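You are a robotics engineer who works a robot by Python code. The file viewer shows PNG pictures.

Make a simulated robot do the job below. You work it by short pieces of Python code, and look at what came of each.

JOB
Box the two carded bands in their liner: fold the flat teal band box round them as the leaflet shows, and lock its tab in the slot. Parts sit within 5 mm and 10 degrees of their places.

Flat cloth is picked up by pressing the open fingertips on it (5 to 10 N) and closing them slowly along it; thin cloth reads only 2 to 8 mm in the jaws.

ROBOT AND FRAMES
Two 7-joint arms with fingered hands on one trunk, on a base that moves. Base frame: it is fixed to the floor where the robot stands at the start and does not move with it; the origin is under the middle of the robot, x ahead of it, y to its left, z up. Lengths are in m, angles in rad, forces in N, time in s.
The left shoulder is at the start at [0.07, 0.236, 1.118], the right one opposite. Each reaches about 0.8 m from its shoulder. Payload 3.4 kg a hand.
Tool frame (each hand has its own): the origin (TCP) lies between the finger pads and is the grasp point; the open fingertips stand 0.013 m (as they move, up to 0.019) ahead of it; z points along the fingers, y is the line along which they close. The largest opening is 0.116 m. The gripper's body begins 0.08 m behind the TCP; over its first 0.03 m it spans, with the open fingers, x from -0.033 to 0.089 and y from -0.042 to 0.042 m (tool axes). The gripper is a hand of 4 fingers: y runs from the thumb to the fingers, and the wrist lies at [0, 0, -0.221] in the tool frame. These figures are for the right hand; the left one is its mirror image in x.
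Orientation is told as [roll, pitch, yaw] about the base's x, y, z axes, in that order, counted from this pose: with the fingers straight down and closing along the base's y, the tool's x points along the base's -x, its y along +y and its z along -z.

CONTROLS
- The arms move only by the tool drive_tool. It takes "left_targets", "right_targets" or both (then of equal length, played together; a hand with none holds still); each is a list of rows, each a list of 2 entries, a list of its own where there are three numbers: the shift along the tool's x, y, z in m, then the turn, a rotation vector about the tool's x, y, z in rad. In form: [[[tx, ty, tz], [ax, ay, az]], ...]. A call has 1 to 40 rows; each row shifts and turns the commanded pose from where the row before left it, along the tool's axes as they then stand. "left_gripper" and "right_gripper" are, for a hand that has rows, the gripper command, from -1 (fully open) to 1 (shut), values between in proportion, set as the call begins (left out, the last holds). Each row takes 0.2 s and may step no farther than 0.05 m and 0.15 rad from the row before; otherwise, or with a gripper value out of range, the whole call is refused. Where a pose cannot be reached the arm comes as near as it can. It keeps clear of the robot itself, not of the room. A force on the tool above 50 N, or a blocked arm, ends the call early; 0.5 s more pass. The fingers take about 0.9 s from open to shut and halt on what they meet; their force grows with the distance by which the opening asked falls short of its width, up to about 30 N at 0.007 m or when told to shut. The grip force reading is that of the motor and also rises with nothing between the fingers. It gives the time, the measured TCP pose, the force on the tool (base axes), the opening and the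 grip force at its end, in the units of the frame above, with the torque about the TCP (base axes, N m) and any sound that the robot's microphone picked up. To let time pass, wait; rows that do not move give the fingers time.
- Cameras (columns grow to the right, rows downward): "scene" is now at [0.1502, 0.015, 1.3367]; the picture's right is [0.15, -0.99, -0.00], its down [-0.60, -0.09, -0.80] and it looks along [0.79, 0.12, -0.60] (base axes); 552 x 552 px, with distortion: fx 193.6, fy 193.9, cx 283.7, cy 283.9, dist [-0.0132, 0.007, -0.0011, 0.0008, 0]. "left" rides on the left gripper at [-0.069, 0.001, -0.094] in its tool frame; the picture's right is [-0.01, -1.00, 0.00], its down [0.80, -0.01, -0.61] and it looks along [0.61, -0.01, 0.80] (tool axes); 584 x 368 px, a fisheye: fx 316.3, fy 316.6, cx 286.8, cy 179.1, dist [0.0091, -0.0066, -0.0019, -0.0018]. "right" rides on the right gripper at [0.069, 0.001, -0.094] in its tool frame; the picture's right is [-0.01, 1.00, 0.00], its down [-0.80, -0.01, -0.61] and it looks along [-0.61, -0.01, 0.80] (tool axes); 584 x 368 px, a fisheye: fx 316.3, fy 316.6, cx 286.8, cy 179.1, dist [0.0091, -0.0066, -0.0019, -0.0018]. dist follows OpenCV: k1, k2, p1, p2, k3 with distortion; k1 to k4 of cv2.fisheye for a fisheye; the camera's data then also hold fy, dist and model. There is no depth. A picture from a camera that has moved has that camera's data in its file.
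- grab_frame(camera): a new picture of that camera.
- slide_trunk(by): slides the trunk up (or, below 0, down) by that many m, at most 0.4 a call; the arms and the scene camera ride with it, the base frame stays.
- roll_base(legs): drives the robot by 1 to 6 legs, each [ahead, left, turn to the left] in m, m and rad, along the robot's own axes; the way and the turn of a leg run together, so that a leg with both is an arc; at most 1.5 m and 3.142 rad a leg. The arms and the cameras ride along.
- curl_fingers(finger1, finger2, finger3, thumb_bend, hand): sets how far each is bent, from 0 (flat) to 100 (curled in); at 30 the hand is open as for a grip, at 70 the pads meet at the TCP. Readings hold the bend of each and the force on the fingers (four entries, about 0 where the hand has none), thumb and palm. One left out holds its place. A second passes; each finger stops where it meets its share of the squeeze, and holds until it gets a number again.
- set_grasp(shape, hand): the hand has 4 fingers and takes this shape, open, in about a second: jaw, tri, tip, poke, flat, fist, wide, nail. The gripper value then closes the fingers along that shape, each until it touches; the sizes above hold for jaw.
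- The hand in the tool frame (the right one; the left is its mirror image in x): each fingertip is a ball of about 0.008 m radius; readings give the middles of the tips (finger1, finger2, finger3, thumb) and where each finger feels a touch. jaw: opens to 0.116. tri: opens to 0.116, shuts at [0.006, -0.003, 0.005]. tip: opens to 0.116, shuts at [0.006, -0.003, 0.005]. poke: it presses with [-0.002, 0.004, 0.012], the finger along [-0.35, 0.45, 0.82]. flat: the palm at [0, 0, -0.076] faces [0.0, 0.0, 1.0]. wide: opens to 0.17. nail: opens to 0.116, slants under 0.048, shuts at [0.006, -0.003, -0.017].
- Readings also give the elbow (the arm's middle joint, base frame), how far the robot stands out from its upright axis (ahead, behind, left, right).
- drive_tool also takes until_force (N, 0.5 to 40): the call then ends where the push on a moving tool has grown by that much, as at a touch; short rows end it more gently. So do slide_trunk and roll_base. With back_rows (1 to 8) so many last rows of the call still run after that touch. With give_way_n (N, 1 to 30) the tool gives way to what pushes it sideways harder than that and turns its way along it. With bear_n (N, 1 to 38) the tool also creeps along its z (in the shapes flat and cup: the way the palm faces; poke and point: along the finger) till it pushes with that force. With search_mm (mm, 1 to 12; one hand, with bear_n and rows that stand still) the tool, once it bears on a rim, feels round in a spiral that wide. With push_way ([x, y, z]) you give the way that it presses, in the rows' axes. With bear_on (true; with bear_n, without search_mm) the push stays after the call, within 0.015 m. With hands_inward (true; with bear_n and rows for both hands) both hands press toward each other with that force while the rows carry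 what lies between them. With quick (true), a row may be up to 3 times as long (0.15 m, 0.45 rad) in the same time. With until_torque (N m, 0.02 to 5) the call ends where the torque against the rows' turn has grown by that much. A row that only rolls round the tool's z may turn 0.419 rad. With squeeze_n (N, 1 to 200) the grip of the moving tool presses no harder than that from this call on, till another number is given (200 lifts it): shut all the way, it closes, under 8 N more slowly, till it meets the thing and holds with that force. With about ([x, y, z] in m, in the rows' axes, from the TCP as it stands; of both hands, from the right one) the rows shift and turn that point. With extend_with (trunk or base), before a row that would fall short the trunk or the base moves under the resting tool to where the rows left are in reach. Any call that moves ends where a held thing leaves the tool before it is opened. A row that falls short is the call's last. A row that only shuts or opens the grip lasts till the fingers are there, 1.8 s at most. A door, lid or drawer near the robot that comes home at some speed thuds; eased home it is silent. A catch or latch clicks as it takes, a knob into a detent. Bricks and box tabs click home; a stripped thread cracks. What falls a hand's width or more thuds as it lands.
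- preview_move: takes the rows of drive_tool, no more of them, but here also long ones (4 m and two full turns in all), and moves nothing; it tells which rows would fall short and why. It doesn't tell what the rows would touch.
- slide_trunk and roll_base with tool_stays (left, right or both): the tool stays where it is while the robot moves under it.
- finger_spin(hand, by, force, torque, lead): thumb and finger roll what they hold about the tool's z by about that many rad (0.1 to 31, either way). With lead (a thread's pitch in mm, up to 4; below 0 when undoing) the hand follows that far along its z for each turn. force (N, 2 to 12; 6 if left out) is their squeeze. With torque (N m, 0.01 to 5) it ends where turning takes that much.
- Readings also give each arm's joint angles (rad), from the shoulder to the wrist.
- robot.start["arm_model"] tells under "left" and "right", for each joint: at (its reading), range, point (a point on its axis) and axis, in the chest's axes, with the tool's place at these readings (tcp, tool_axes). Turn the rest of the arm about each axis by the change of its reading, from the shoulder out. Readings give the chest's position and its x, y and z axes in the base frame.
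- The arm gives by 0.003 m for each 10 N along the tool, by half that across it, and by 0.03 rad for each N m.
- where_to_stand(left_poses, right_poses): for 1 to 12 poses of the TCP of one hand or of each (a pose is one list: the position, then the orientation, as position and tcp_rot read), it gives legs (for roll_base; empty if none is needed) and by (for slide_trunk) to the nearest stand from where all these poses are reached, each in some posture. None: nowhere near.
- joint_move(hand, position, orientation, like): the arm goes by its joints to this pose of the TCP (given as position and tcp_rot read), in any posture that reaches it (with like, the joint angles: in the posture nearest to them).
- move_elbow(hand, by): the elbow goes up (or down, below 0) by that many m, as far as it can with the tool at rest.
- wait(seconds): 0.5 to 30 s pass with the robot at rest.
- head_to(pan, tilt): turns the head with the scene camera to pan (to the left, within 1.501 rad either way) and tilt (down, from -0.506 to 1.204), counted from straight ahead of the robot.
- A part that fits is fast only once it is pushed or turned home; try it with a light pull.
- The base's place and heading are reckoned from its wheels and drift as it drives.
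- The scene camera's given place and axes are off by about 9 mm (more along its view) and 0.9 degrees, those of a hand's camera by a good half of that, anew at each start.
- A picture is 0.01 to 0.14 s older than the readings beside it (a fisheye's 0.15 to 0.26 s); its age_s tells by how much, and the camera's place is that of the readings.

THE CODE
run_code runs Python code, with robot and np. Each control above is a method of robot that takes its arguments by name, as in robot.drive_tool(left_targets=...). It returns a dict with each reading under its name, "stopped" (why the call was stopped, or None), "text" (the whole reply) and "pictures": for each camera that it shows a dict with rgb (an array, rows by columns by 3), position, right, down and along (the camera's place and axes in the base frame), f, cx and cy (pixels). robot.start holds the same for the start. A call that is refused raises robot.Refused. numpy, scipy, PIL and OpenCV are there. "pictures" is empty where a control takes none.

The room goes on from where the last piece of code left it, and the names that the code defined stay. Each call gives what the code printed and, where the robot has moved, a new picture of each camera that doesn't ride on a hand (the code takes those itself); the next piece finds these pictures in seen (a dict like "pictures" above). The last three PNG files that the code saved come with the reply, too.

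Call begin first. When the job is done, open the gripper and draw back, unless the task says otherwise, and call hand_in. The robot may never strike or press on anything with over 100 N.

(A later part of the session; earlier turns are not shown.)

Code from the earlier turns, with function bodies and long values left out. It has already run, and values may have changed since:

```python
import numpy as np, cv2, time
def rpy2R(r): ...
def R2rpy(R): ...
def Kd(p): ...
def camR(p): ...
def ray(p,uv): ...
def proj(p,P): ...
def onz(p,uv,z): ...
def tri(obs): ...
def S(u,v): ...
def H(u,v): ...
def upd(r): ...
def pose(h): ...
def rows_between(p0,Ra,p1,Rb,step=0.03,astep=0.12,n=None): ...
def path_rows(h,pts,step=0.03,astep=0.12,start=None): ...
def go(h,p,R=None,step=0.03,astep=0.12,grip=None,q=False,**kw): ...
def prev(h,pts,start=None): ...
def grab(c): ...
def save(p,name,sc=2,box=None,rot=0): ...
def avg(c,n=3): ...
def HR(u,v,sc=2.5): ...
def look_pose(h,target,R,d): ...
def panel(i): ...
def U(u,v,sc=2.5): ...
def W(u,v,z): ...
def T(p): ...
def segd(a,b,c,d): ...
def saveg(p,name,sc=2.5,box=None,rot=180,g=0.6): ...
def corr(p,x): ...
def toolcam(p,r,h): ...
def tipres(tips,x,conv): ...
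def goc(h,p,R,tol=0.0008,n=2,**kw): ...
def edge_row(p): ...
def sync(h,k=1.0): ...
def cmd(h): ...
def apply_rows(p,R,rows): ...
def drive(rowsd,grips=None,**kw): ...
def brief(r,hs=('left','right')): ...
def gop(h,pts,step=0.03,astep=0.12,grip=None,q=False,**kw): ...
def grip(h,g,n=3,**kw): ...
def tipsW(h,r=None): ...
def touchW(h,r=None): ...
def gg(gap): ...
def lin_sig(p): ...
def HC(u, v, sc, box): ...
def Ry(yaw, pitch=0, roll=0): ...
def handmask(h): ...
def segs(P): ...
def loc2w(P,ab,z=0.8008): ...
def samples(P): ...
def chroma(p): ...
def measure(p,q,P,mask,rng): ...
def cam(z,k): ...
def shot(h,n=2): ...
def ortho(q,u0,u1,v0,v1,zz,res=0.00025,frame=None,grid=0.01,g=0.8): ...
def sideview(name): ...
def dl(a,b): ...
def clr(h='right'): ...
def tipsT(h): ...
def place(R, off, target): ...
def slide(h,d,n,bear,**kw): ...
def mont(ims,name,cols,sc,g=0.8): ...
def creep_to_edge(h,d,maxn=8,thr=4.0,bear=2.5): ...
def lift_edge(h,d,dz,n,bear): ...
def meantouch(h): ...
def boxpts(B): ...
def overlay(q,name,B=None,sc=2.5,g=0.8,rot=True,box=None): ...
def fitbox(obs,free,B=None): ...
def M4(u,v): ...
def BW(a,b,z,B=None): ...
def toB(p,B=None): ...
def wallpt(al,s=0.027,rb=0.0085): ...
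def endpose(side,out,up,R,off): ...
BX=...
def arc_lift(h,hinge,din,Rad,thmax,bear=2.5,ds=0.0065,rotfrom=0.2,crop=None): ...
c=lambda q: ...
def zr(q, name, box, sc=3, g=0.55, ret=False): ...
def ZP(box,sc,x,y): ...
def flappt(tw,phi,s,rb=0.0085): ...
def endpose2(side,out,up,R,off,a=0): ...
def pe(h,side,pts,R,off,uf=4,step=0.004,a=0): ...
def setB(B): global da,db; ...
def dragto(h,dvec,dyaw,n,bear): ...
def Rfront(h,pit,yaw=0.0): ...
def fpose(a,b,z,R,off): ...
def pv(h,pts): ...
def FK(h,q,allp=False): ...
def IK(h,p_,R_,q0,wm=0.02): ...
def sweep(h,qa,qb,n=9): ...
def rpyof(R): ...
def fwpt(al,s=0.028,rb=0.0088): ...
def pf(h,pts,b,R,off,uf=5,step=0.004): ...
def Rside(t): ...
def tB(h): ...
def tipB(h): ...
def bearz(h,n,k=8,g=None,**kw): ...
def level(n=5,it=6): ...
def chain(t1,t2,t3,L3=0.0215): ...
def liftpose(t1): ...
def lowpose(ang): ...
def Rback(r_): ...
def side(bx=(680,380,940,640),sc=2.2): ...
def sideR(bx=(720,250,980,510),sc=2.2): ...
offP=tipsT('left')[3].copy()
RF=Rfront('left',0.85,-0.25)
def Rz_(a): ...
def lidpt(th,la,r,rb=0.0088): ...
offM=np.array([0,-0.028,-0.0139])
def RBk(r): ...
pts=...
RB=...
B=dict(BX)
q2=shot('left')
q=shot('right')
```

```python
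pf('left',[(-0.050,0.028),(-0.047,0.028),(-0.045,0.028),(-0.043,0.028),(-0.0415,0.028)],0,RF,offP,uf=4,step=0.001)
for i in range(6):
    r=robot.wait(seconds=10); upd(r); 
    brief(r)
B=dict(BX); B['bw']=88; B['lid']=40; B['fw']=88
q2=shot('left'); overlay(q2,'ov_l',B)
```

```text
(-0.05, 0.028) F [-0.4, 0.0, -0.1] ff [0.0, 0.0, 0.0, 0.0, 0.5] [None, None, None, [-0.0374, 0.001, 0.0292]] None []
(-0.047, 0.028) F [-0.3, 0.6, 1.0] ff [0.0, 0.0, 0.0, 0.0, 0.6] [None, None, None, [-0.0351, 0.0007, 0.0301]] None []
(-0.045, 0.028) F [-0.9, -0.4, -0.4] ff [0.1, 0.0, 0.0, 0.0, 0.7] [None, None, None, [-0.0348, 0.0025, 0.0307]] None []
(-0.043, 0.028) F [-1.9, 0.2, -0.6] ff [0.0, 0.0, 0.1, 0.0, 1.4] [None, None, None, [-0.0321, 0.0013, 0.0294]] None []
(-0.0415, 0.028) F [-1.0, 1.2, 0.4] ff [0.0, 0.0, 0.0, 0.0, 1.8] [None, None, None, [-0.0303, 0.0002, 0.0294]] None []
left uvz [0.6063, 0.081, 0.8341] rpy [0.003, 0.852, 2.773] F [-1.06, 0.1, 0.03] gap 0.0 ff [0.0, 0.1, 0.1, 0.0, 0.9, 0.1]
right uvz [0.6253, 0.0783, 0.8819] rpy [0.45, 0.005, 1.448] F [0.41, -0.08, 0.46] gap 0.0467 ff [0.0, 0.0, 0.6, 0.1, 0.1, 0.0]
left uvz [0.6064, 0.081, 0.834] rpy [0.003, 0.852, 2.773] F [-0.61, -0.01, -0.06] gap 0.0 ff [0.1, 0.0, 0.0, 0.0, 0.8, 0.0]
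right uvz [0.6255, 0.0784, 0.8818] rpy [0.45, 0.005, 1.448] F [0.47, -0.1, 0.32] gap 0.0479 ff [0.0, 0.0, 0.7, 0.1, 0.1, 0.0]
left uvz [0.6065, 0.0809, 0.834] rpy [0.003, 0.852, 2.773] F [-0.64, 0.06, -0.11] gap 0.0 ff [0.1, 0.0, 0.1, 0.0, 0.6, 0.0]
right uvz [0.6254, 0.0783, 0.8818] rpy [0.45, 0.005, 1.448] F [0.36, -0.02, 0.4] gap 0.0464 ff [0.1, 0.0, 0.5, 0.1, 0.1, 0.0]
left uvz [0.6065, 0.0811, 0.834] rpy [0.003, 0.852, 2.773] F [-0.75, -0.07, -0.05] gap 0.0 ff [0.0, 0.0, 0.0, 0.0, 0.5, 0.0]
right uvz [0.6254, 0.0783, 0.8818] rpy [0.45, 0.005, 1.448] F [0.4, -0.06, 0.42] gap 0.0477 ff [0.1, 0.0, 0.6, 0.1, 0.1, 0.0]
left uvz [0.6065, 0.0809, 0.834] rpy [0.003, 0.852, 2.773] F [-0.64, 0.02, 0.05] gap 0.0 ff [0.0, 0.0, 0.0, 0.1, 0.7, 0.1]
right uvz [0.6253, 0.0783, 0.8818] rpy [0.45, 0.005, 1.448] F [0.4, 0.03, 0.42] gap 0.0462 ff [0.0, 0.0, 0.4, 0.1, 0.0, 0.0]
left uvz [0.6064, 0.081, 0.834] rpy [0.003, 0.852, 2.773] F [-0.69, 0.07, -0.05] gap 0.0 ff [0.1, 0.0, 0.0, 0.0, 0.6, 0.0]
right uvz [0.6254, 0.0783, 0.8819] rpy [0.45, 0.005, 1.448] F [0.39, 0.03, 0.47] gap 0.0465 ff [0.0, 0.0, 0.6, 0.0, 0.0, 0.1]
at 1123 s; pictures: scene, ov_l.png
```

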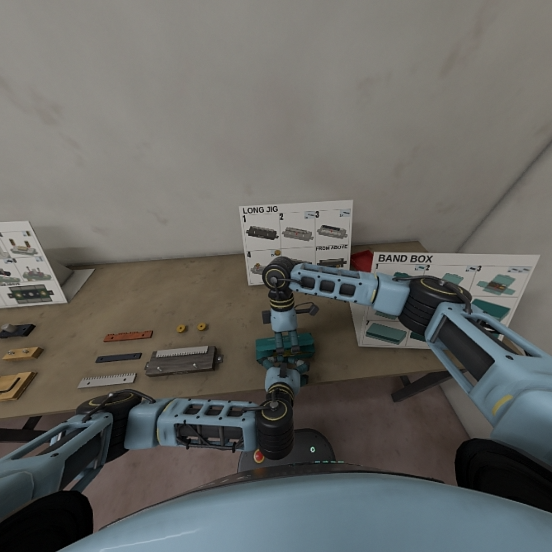

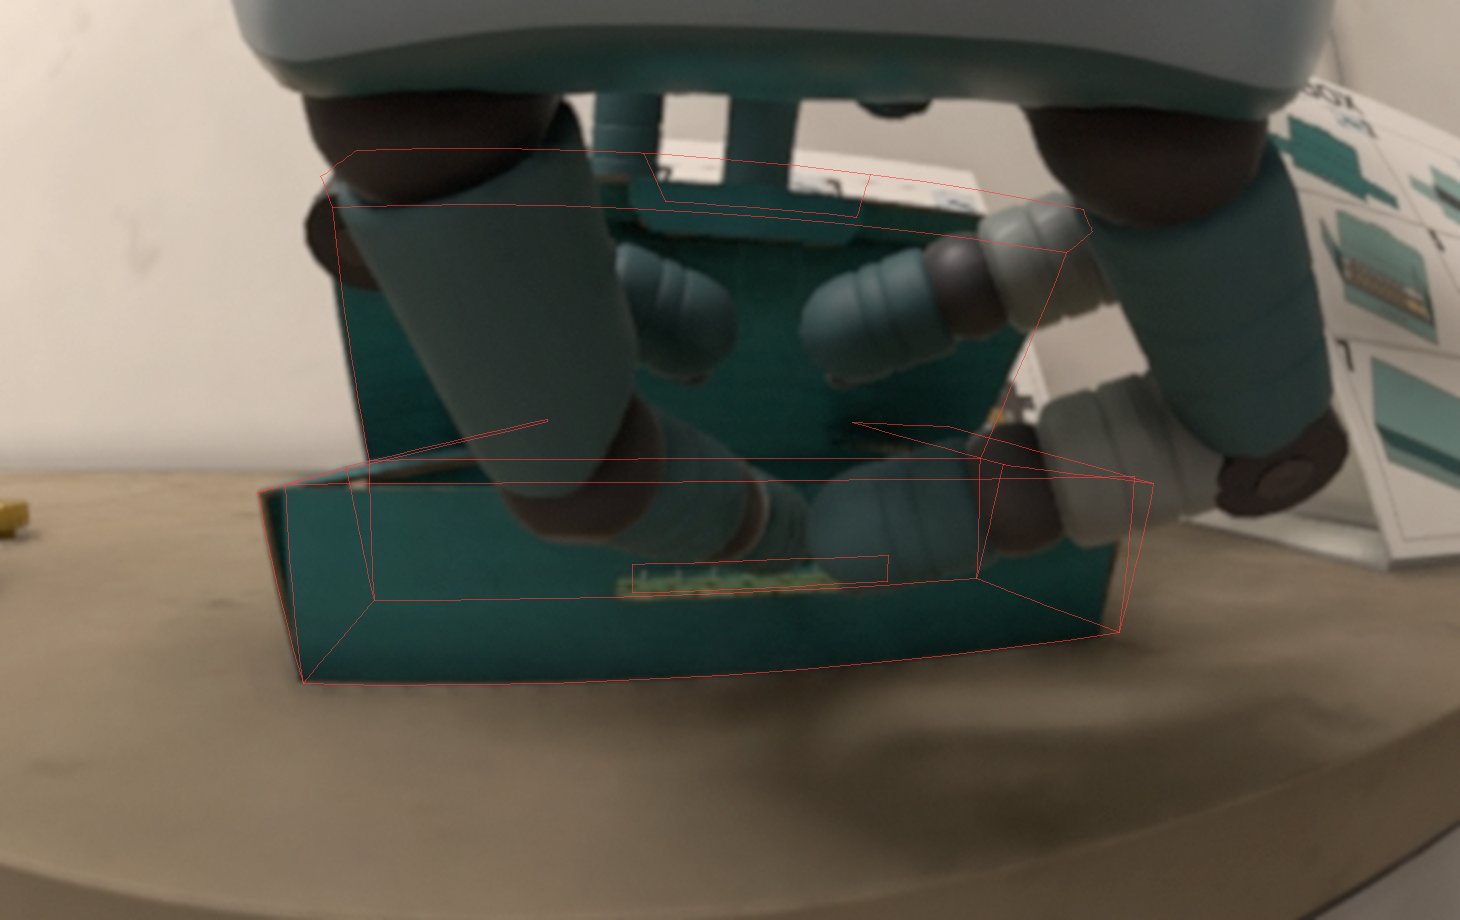

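```python
pts=[fpose(-0.060,0,0.028,RF,offP),fpose(-0.085,0,0.032,RF,offP)]
print(prev('left',pts)[:300])
r=gop('left',pts,step=0.004)
r=robot.set_grasp(shape='jaw',hand='left'); upd(r); sync('left') if 'sync' in globals() else None
brief(r)
print(tipB('left'))
B=dict(BX); B['bw']=88; B['lid']=44; B['fw']=70
q2=shot('left'); overlay(q2,'ov_l',B)
q=shot('right'); overlay(q,'ov_r',B)
```

```text
every row is in reach
left fingertips at the last pose, as now bent (base frame): [[0.536, -0.011, 0.837], [0.559, -0.022, 0.866], [0.569, 0.002, 0.866], [0.571, -0.012, 0.833]]
left uvz [0.563, 0.0794, 0.8367] rpy [0.003, 0.852, 2.773] F [0.6, -0.2, -0.3] gap 0.0 ff [0.0, 0.1, 0.0, 0.0, 0.1, 0.1]
left uvz [0.5629, 0.0794, 0.8367] rpy [0.003, 0.852, 2.773] F [0.8, 0.5, -0.2] gap 0.1144 ff [0.1, 0.0, 0.0, 0.1, 0.0, 0.0]
right uvz [0.6254, 0.0783, 0.8819] rpy [0.45, 0.005, 1.448] F [1.0, 0.0, 0.5] gap 0.0459 ff [0.1, 0.0, 0.6, 0.0, 0.1, 0.1]
[[-0.10992769 -0.05562717  0.01767776]
 [-0.08557692 -0.0622051   0.04650329]
 [-0.05528957  0.05824484  0.04611683]
 [-0.07707789  0.06645039  0.01891448]]
at 1127 s; pictures: scene, ov_l.png, ov_r.png
```

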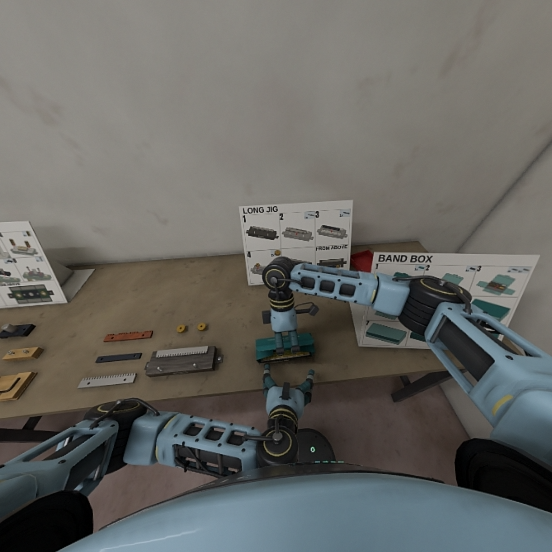

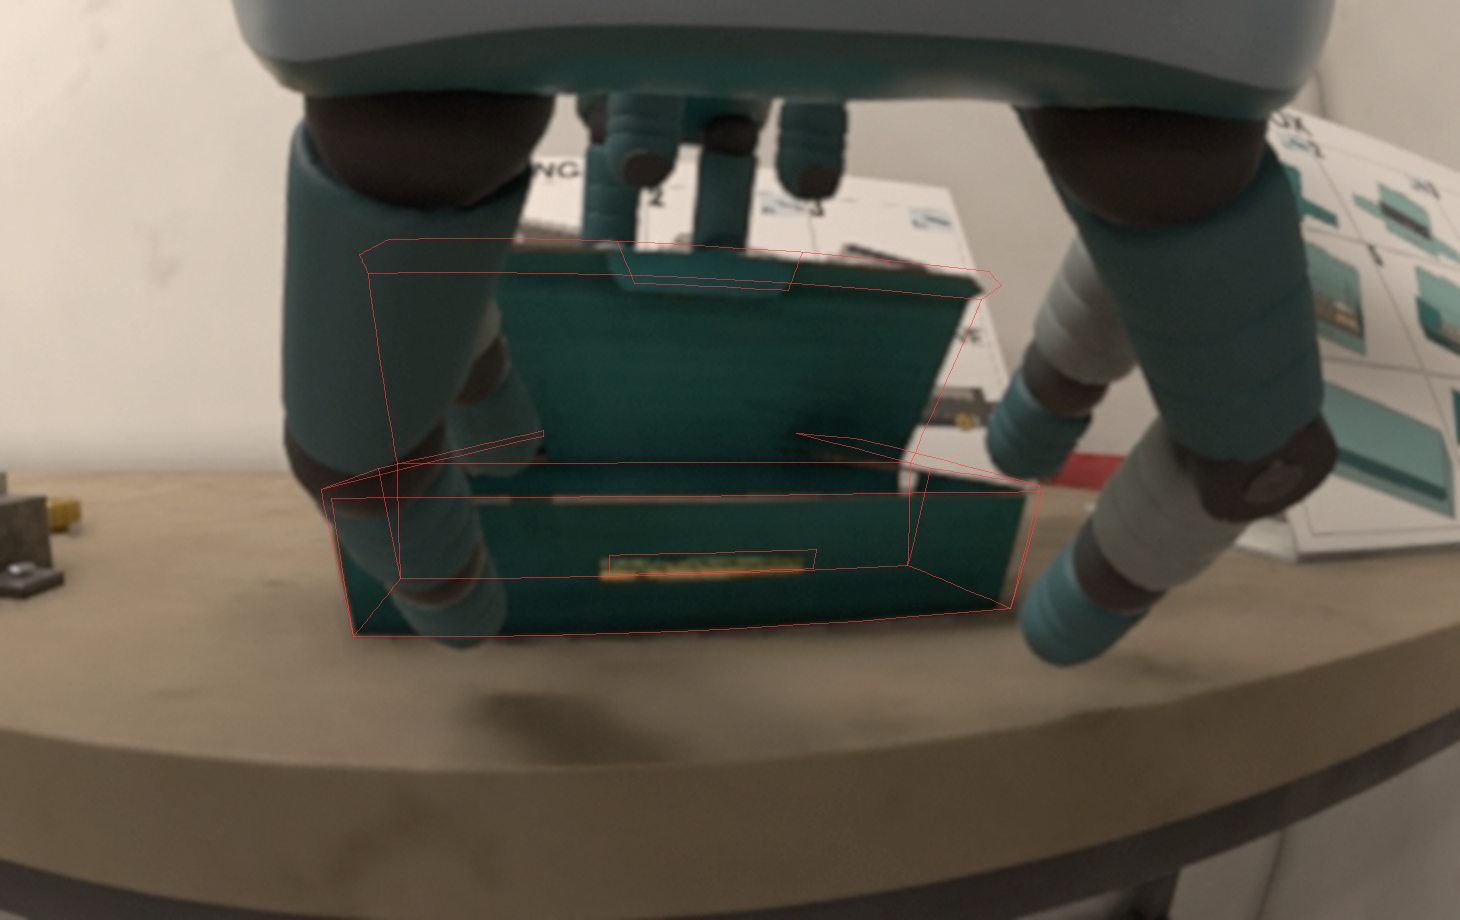

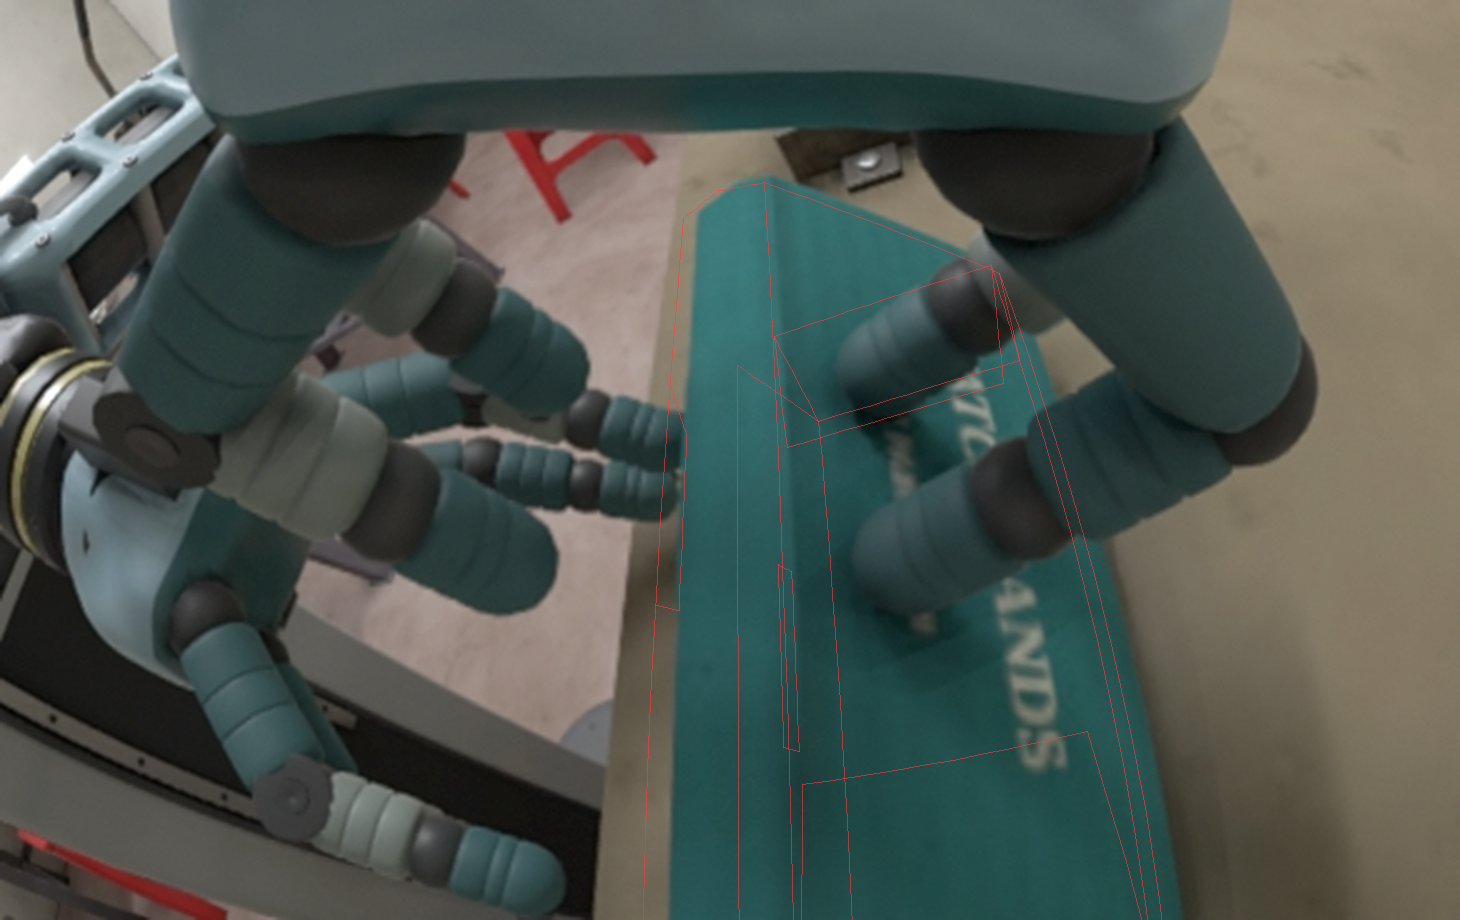

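```python
def viewpose(yaw,pit,tcp):
    R=Rfront('left',pit,yaw); p=BW(*tcp)
    cam=p+R@np.array([-0.069,0.001,-0.094])
    tips=[toB(p+R@np.array(t)) for t in ([0.019,0.066,0.005],[-0.019,0.066,0.005],[-0.019,-0.066,0.005],[0.019,-0.066,0.005])]
    return (p,R),toB(cam),np.array(tips)
print(np.round(Rfront('left',0.85,-0.25),3), np.round(RF,3))
w0=viewpose(-0.25,0.85,(-0.11,0.03,0.06))[0]
for yaw,pit,tcp in [(-1.05,0.96,(-0.08,0.095,0.032)),(-1.2,0.96,(-0.07,0.105,0.035)),(-1.57,0.8,(-0.045,0.125,0.05))]:
    P,cam,tips=viewpose(yaw,pit,tcp)
    w1=viewpose(yaw,pit,(tcp[0]-0.03,tcp[1]+0.02,0.065))[0]
    print(yaw,pit,'cam',np.round(cam,3)); print(np.round(tips,3))
    print(prev('left',[w0,w1,P])[:500])
```

```text
[[ 0.614 -0.366  0.699]
 [-0.241 -0.931 -0.275]
 [ 0.751 -0.    -0.66 ]] [[ 0.614 -0.366  0.699]
 [-0.241 -0.931 -0.275]
 [ 0.751 -0.    -0.66 ]]
-1.05 0.96 cam [-0.139  0.196  0.029]
[[-0.13   0.049  0.045]
 [-0.141  0.068  0.014]
 [-0.026  0.134  0.014]
 [-0.015  0.115  0.045]]
left hand would fall short: row 3, 4 (row 3: joint 4 at its end (1 is at the shoulder); short by 0.022 m and 0.209 rad; another posture of the arm reaches the last pose; with extend_with the robot looks for a place from which the rows are in reach)
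left fingertips at the last pose, as now bent (base frame): [[0.526, 0.062, 0.815], [0.535, 0.042, 0.846], [0.65, 0.089, 0.846], [0.644, 0.11, 0.817]]
-1.2 0.96 cam [-0.113  0.213  0.032]
[[-0.126  0.067  0.048]
 [-0.134  0.087  0.017]
 [-0.011  0.135  0.017]
 [-0.003  0.115  0.048]]
left hand would fall short: row 3, 4 (row 3: joint 4 at its end (1 is at the shoulder); short by 0.029 m and 0.297 rad; another posture of the arm reaches the last pose; with extend_with the robot looks for a place from which the rows are in reach)
left fingertips at the last pose, as now bent (base frame): [[0.536, 0.08, 0.818], [0.541, 0.058, 0.849], [0.661, 0.088, 0.849], [0.659, 0.11, 0.82]]
-1.57 0.8 cam [-0.046  0.241  0.066]
[[-0.111  0.108  0.06 ]
 [-0.111  0.135  0.033]
 [ 0.021  0.135  0.033]
 [ 0.021  0.108  0.06 ]]
left hand would fall short: row 2, 3, 4, 5, 6 (row 2: the arm would meet the robot's body; short by 0.008 m and 0.105 rad; another posture of the arm reaches the last pose; with extend_with the robot looks for a place from which the rows are in reach)
left fingertips at the last pose, as now bent (base frame): [[0.564, 0.122, 0.834], [0.561, 0.096, 0.861], [0.684, 0.08, 0.861], [0.69, 0.105, 0.836]]
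at 1127 s; pictures: scene
```

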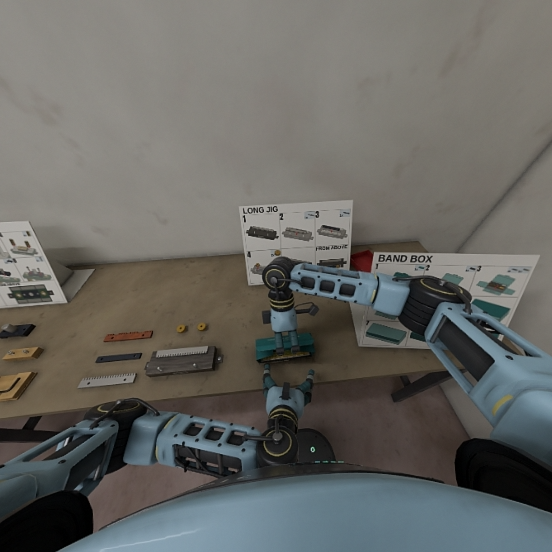

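```python
w0=viewpose(-0.25,0.85,(-0.112,0.015,0.04))[0]
t=prev('left',[w0]); print(t[:200])
if 'every row' in t:
    gop('left',[w0],step=0.01)
    print(tipB('left'))
    for la,rr,ro in [(48,0.051,0.44),(54,0.0505,0.42),(60,0.050,0.40),(66,0.050,0.38),(70,0.050,0.36)]:
        RB=Rback(ro)
        p=lidpt(88,la,rr,0.0098)+np.array([0.002,0])
        pf('right',[tuple(np.round(p,4))],0,RB,offM,uf=4,step=0.002)
    r=robot.wait(seconds=15); upd(r); brief(r)
    B=dict(BX); B['bw']=86; B['lid']=73; B['fw']=72
    q2=shot('left'); overlay(q2,'ov_l',B)
    q=shot('right'); overlay(q,'ov_r',B)
```

```text
every row is in reach
left fingertips at the last pose, as now bent (base frame): [[0.513, -0.05, 0.823], [0.537, -0.059, 0.852], [0.583, 0.056, 0.852], [0.561, 0.068, 0.826]]
left uvz [0.5364, 0.0909, 0.8409] rpy [0.005, 0.842, 2.764] F [-0.2, -0.2, -0.1] gap 0.1155 ff [0.0, 0.1, 0.0, 0.1, 0.0, 0.0]
[[-0.13842662 -0.04673784  0.02280806]
 [-0.1137187  -0.05261072  0.05094572]
 [-0.08089738  0.07348687  0.05035464]
 [-0.10438367  0.080383    0.02219407]]
(0.0053, 0.0782) F [0.7, -0.7, 1.4] ff [0.0, 0.0, 0.1, 0.1, 0.8] [None, None, None, [0.0, -0.0209, 0.07]] None []
(0.0015, 0.0745) F [0.7, 0.3, 1.1] ff [0.0, 0.0, 0.1, 0.0, 0.9] [None, None, None, [-0.0024, -0.0202, 0.0654]] None []
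(-0.002, 0.0705) F [0.2, -0.3, 0.5] ff [0.1, 0.1, 0.7, 0.0, 0.0] [None, None, [-0.0062, 0.0193, 0.0613], None] None []
(-0.0054, 0.0665) F [0.3, 0.0, 0.4] ff [0.1, 0.1, 0.2, 0.0, 0.7] [None, None, None, [-0.0094, -0.0178, 0.0564]] None []
(-0.0075, 0.0635) F [-0.2, 0.0, -0.3] ff [0.1, 0.1, 0.0, 0.0, 0.9] [None, None, None, [-0.0104, -0.0188, 0.0536]] None []
left uvz [0.5363, 0.0908, 0.8407] rpy [0.005, 0.842, 2.764] F [0.02, 0.0, 0.01] gap 0.1155 ff [0.0, 0.0, 0.1, 0.1, 0.0, 0.0]
right uvz [0.6115, 0.0799, 0.8606] rpy [0.356, -0.001, 1.447] F [0.17, -0.03, 0.47] gap 0.047 ff [0.0, 0.0, 0.4, 0.1, 0.1, 0.0]
at 1149 s; pictures: scene, ov_l.png, ov_r.png
```

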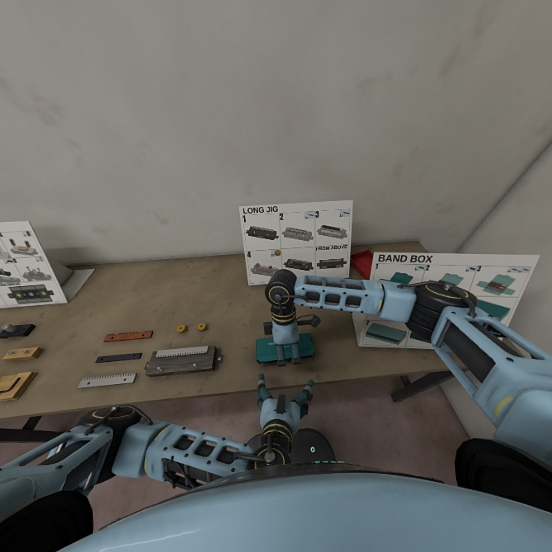

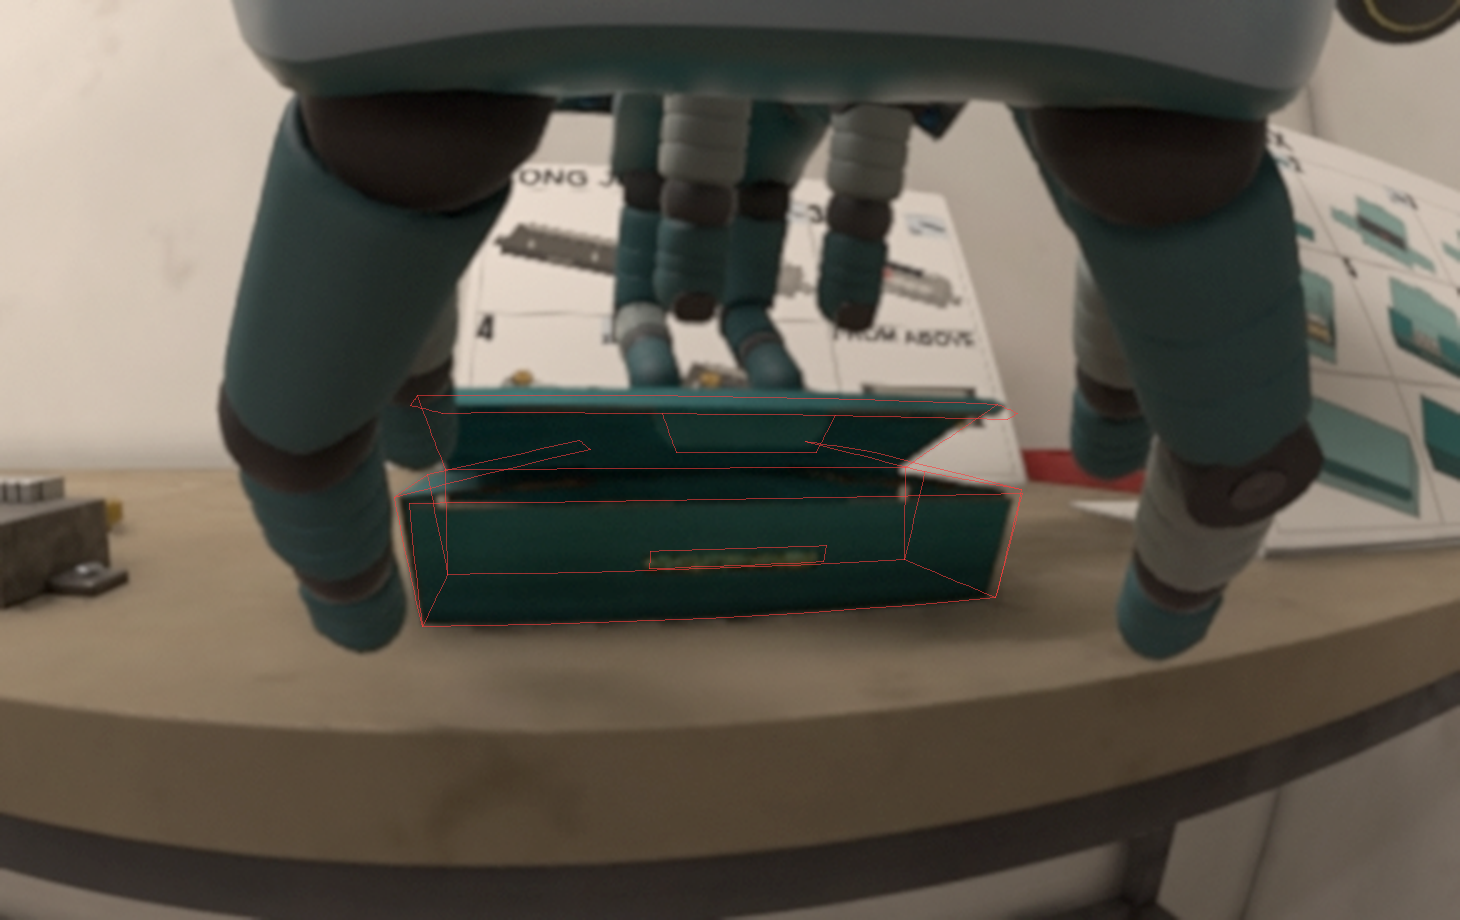

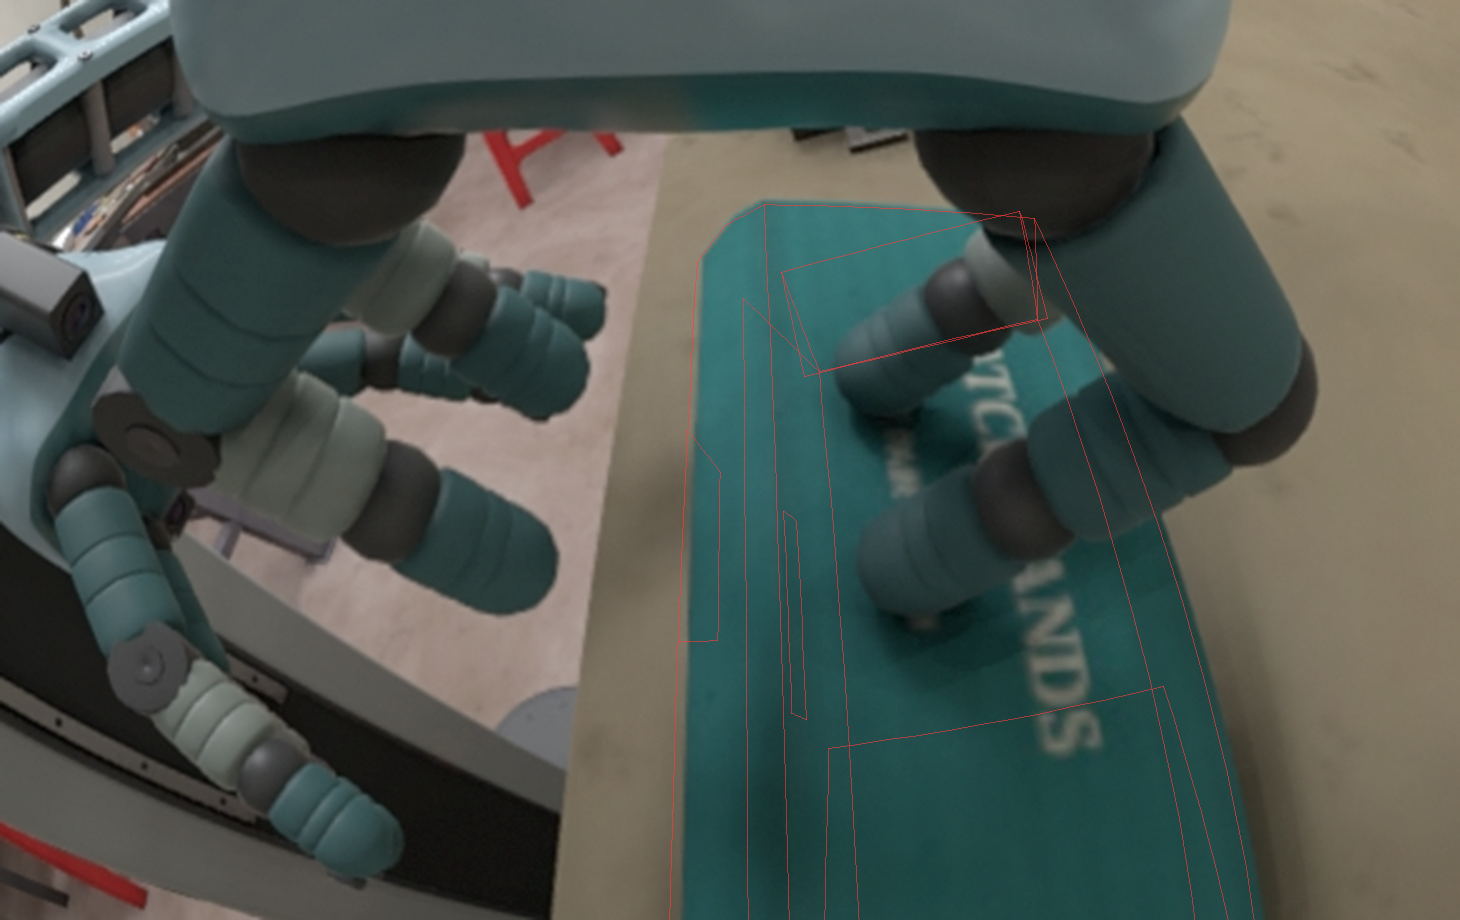

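```python
pts=[]
for la,rr in [(60,0.050),(50,0.050),(40,0.050),(30,0.050),(18,0.051),(8,0.054)]:
    p=lidpt(88,la,rr,0.0098)+np.array([0.003,0]); pts.append(fpose(p[0],0,p[1],Rback(0.36),offM))
pts.append(fpose(0.042,0,0.11,Rback(0.36),offM))
print(prev('right',pts)[:100])
r=gop('right',pts,step=0.003)
r=robot.wait(seconds=2); upd(r)
B=dict(BX); B['bw']=72; B['lid']=52; B['fw']=72
q2=shot('left'); overlay(q2,'ov_l',B)
q=shot('right'); overlay(q,'ov_r',B)
```

```text
every row is in reach
right fingertips at the last pose, as now bent (base frame): [[0.64, -0.043, 0
right uvz [0.6607, 0.08, 0.907] rpy [0.356, -0.001, 1.447] F [0.1, 0.4, -0.7] gap 0.0471 ff [0.1, 0.0, 0.1, 0.0, 0.0, 0.0]
at 1157 s; pictures: scene, ov_l.png, ov_r.png
```

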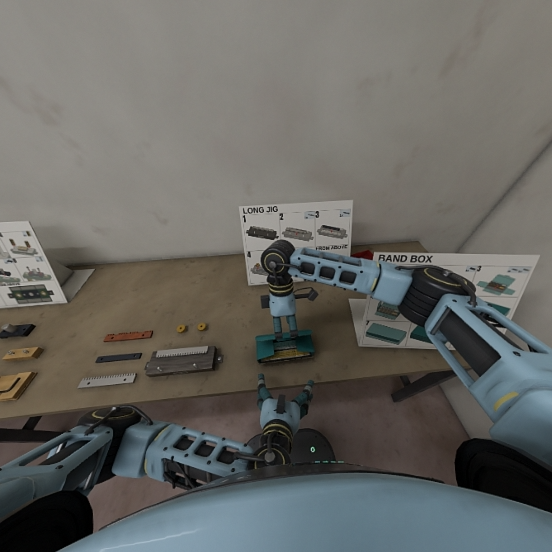

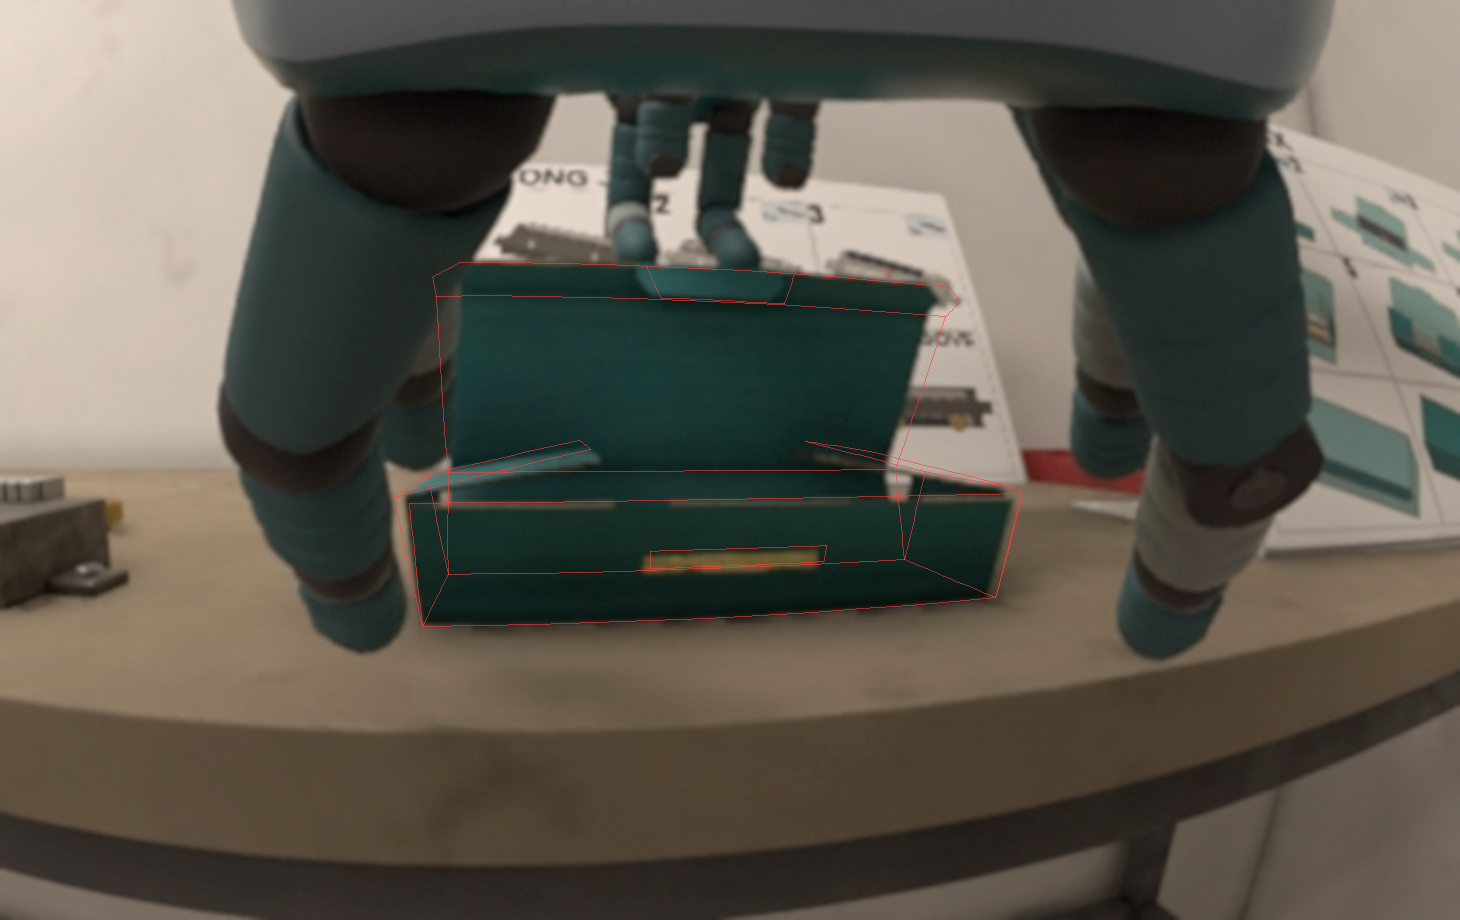

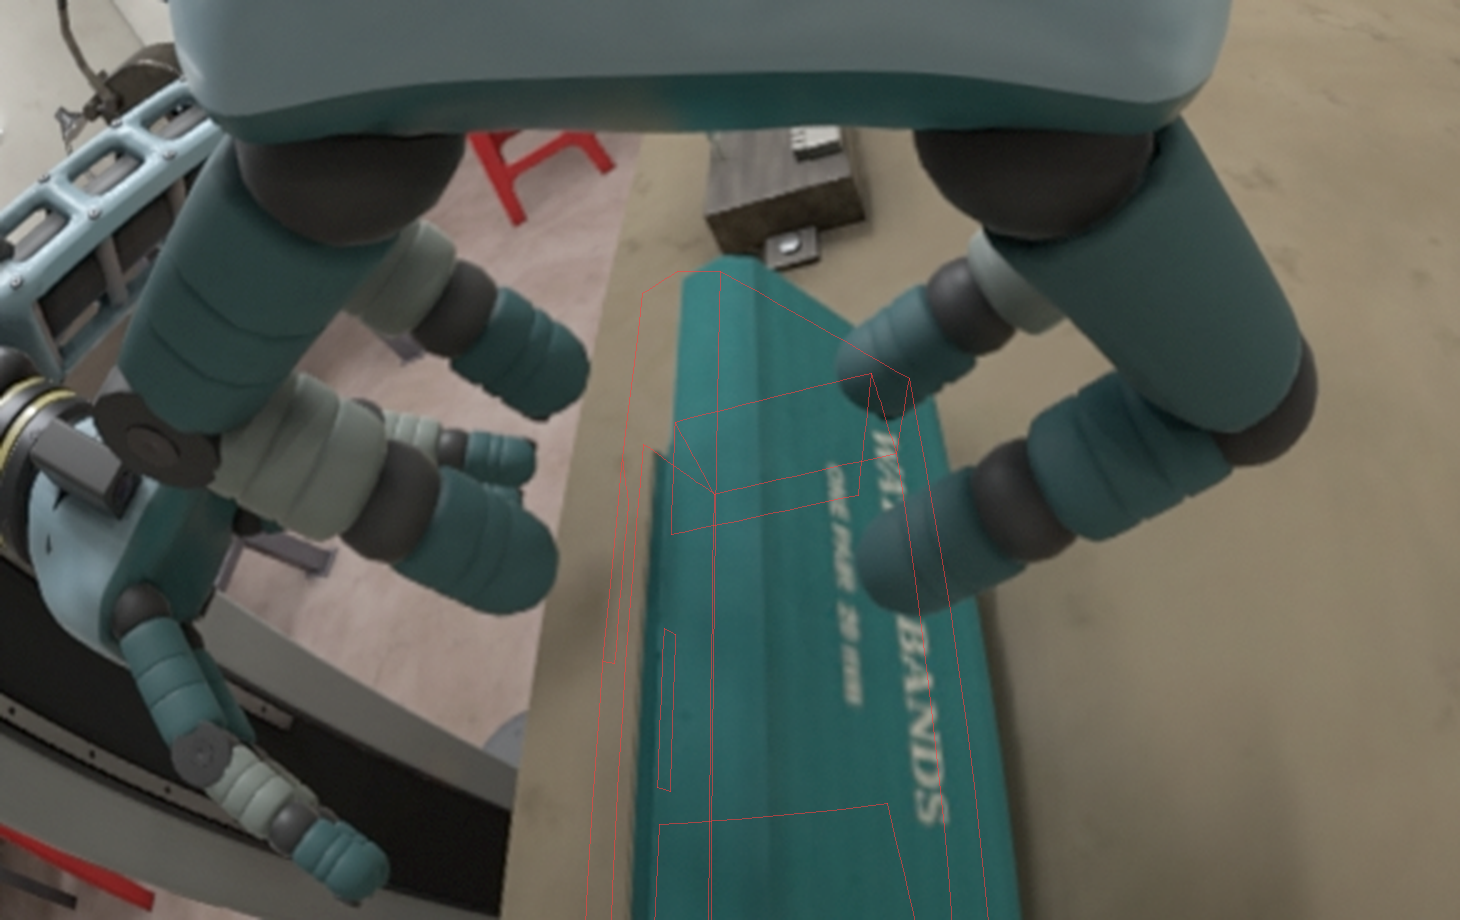

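```python
offL=np.array([-0.019,0,0.005])
for pit in (0.8,0.85,0.95,1.05):
  for yaw in (0.0,-0.1):
    R=Rfront('left',pit,yaw)
    pts=[fpose(a,0,z,R,offL) for a,z in [(-0.11,0.04),(-0.085,0.035),(-0.07,0.042),(-0.05,0.035),(-0.044,0.024),(-0.042,0.014)]]
    print(pit,yaw,prev('left',pts).split('\n')[0][:260])
for ro in (0.5,0.6):
    pts=[fpose(0.085,0,0.11,Rback(0.4),offM),fpose(0.085,0,0.065,Rback(ro),offM),fpose(0.074,0,0.05,Rback(ro),offM),fpose(0.0415,0,0.036,Rback(ro),offM),fpose(0.0415,0,0.036,Rback(0.2),offM)]
    print(ro,prev('right',pts).split('\n')[0][:260])
r=robot.wait(seconds=0.5)
print({k:r[k] for k in r if 'joint' in k or 'elbow' in k or 'trunk' in k or 'base' in k})
```

```text
0.8 0.0 every row is in reach
0.8 -0.1 every row is in reach
0.85 0.0 every row is in reach
0.85 -0.1 every row is in reach
0.95 0.0 every row is in reach
0.95 -0.1 every row is in reach
1.05 0.0 every row is in reach
1.05 -0.1 every row is in reach
0.5 every row is in reach
0.6 every row is in reach
{'left_joint angles': [0.459, 0.401, -1.799, 2.238, -0.489, -1.728, -0.077], 'left_elbow': [0.5105, 0.3466, 0.9679], 'right_joint angles': [1.229, 0.307, -1.419, 1.511, -1.573, 1.737, 1.171], 'right_elbow': [0.5558, -0.2803, 1.1205], 'trunk travel left (down, up)': [-0.711, 0.229]}
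at 1157 s; pictures: scene
```

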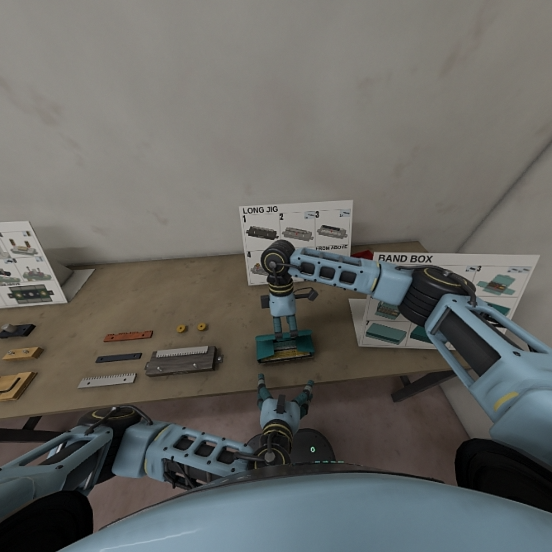

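```python
RL=Rfront('left',1.0,0.0)
p=fpose(-0.112,0,0.03,RL,offL)
t=prev('left',[p]); print(t[:100])
gop('left',[p],step=0.01,astep=0.05)
for c in (0,12):
    r=robot.curl_fingers(finger1=46,thumb_bend=46,finger2=c,finger3=c,hand='left'); upd(r)
    print(c); print(np.round(tipB('left'),4))
q2=shot('left'); 
B=dict(BX); B['bw']=70; B['lid']=48; B['fw']=72
overlay(q2,'ov_l',B)
q=shot('right'); overlay(q,'ov_r',B)
```

```text
every row is in reach
left fingertips at the last pose, as now bent (base frame): [[0.535, -0.076, 0
left uvz [0.5425, 0.0765, 0.8526] rpy [0.001, 0.996, 3.011] F [0.4, 0.0, -0.2] gap 0.1155 ff [0.0, 0.1, 0.0, 0.1, 0.0, 0.1]
0
[[-0.1118 -0.0596  0.0293]
 [-0.1039 -0.0892  0.0695]
 [-0.1022  0.0872  0.0698]
 [-0.1124  0.0476  0.0308]]
12
[[-0.1129 -0.048   0.0309]
 [-0.0997 -0.084   0.067 ]
 [-0.0983  0.0813  0.0672]
 [-0.1122  0.043   0.0307]]
at 1162 s; pictures: scene, ov_l.png, ov_r.png
```

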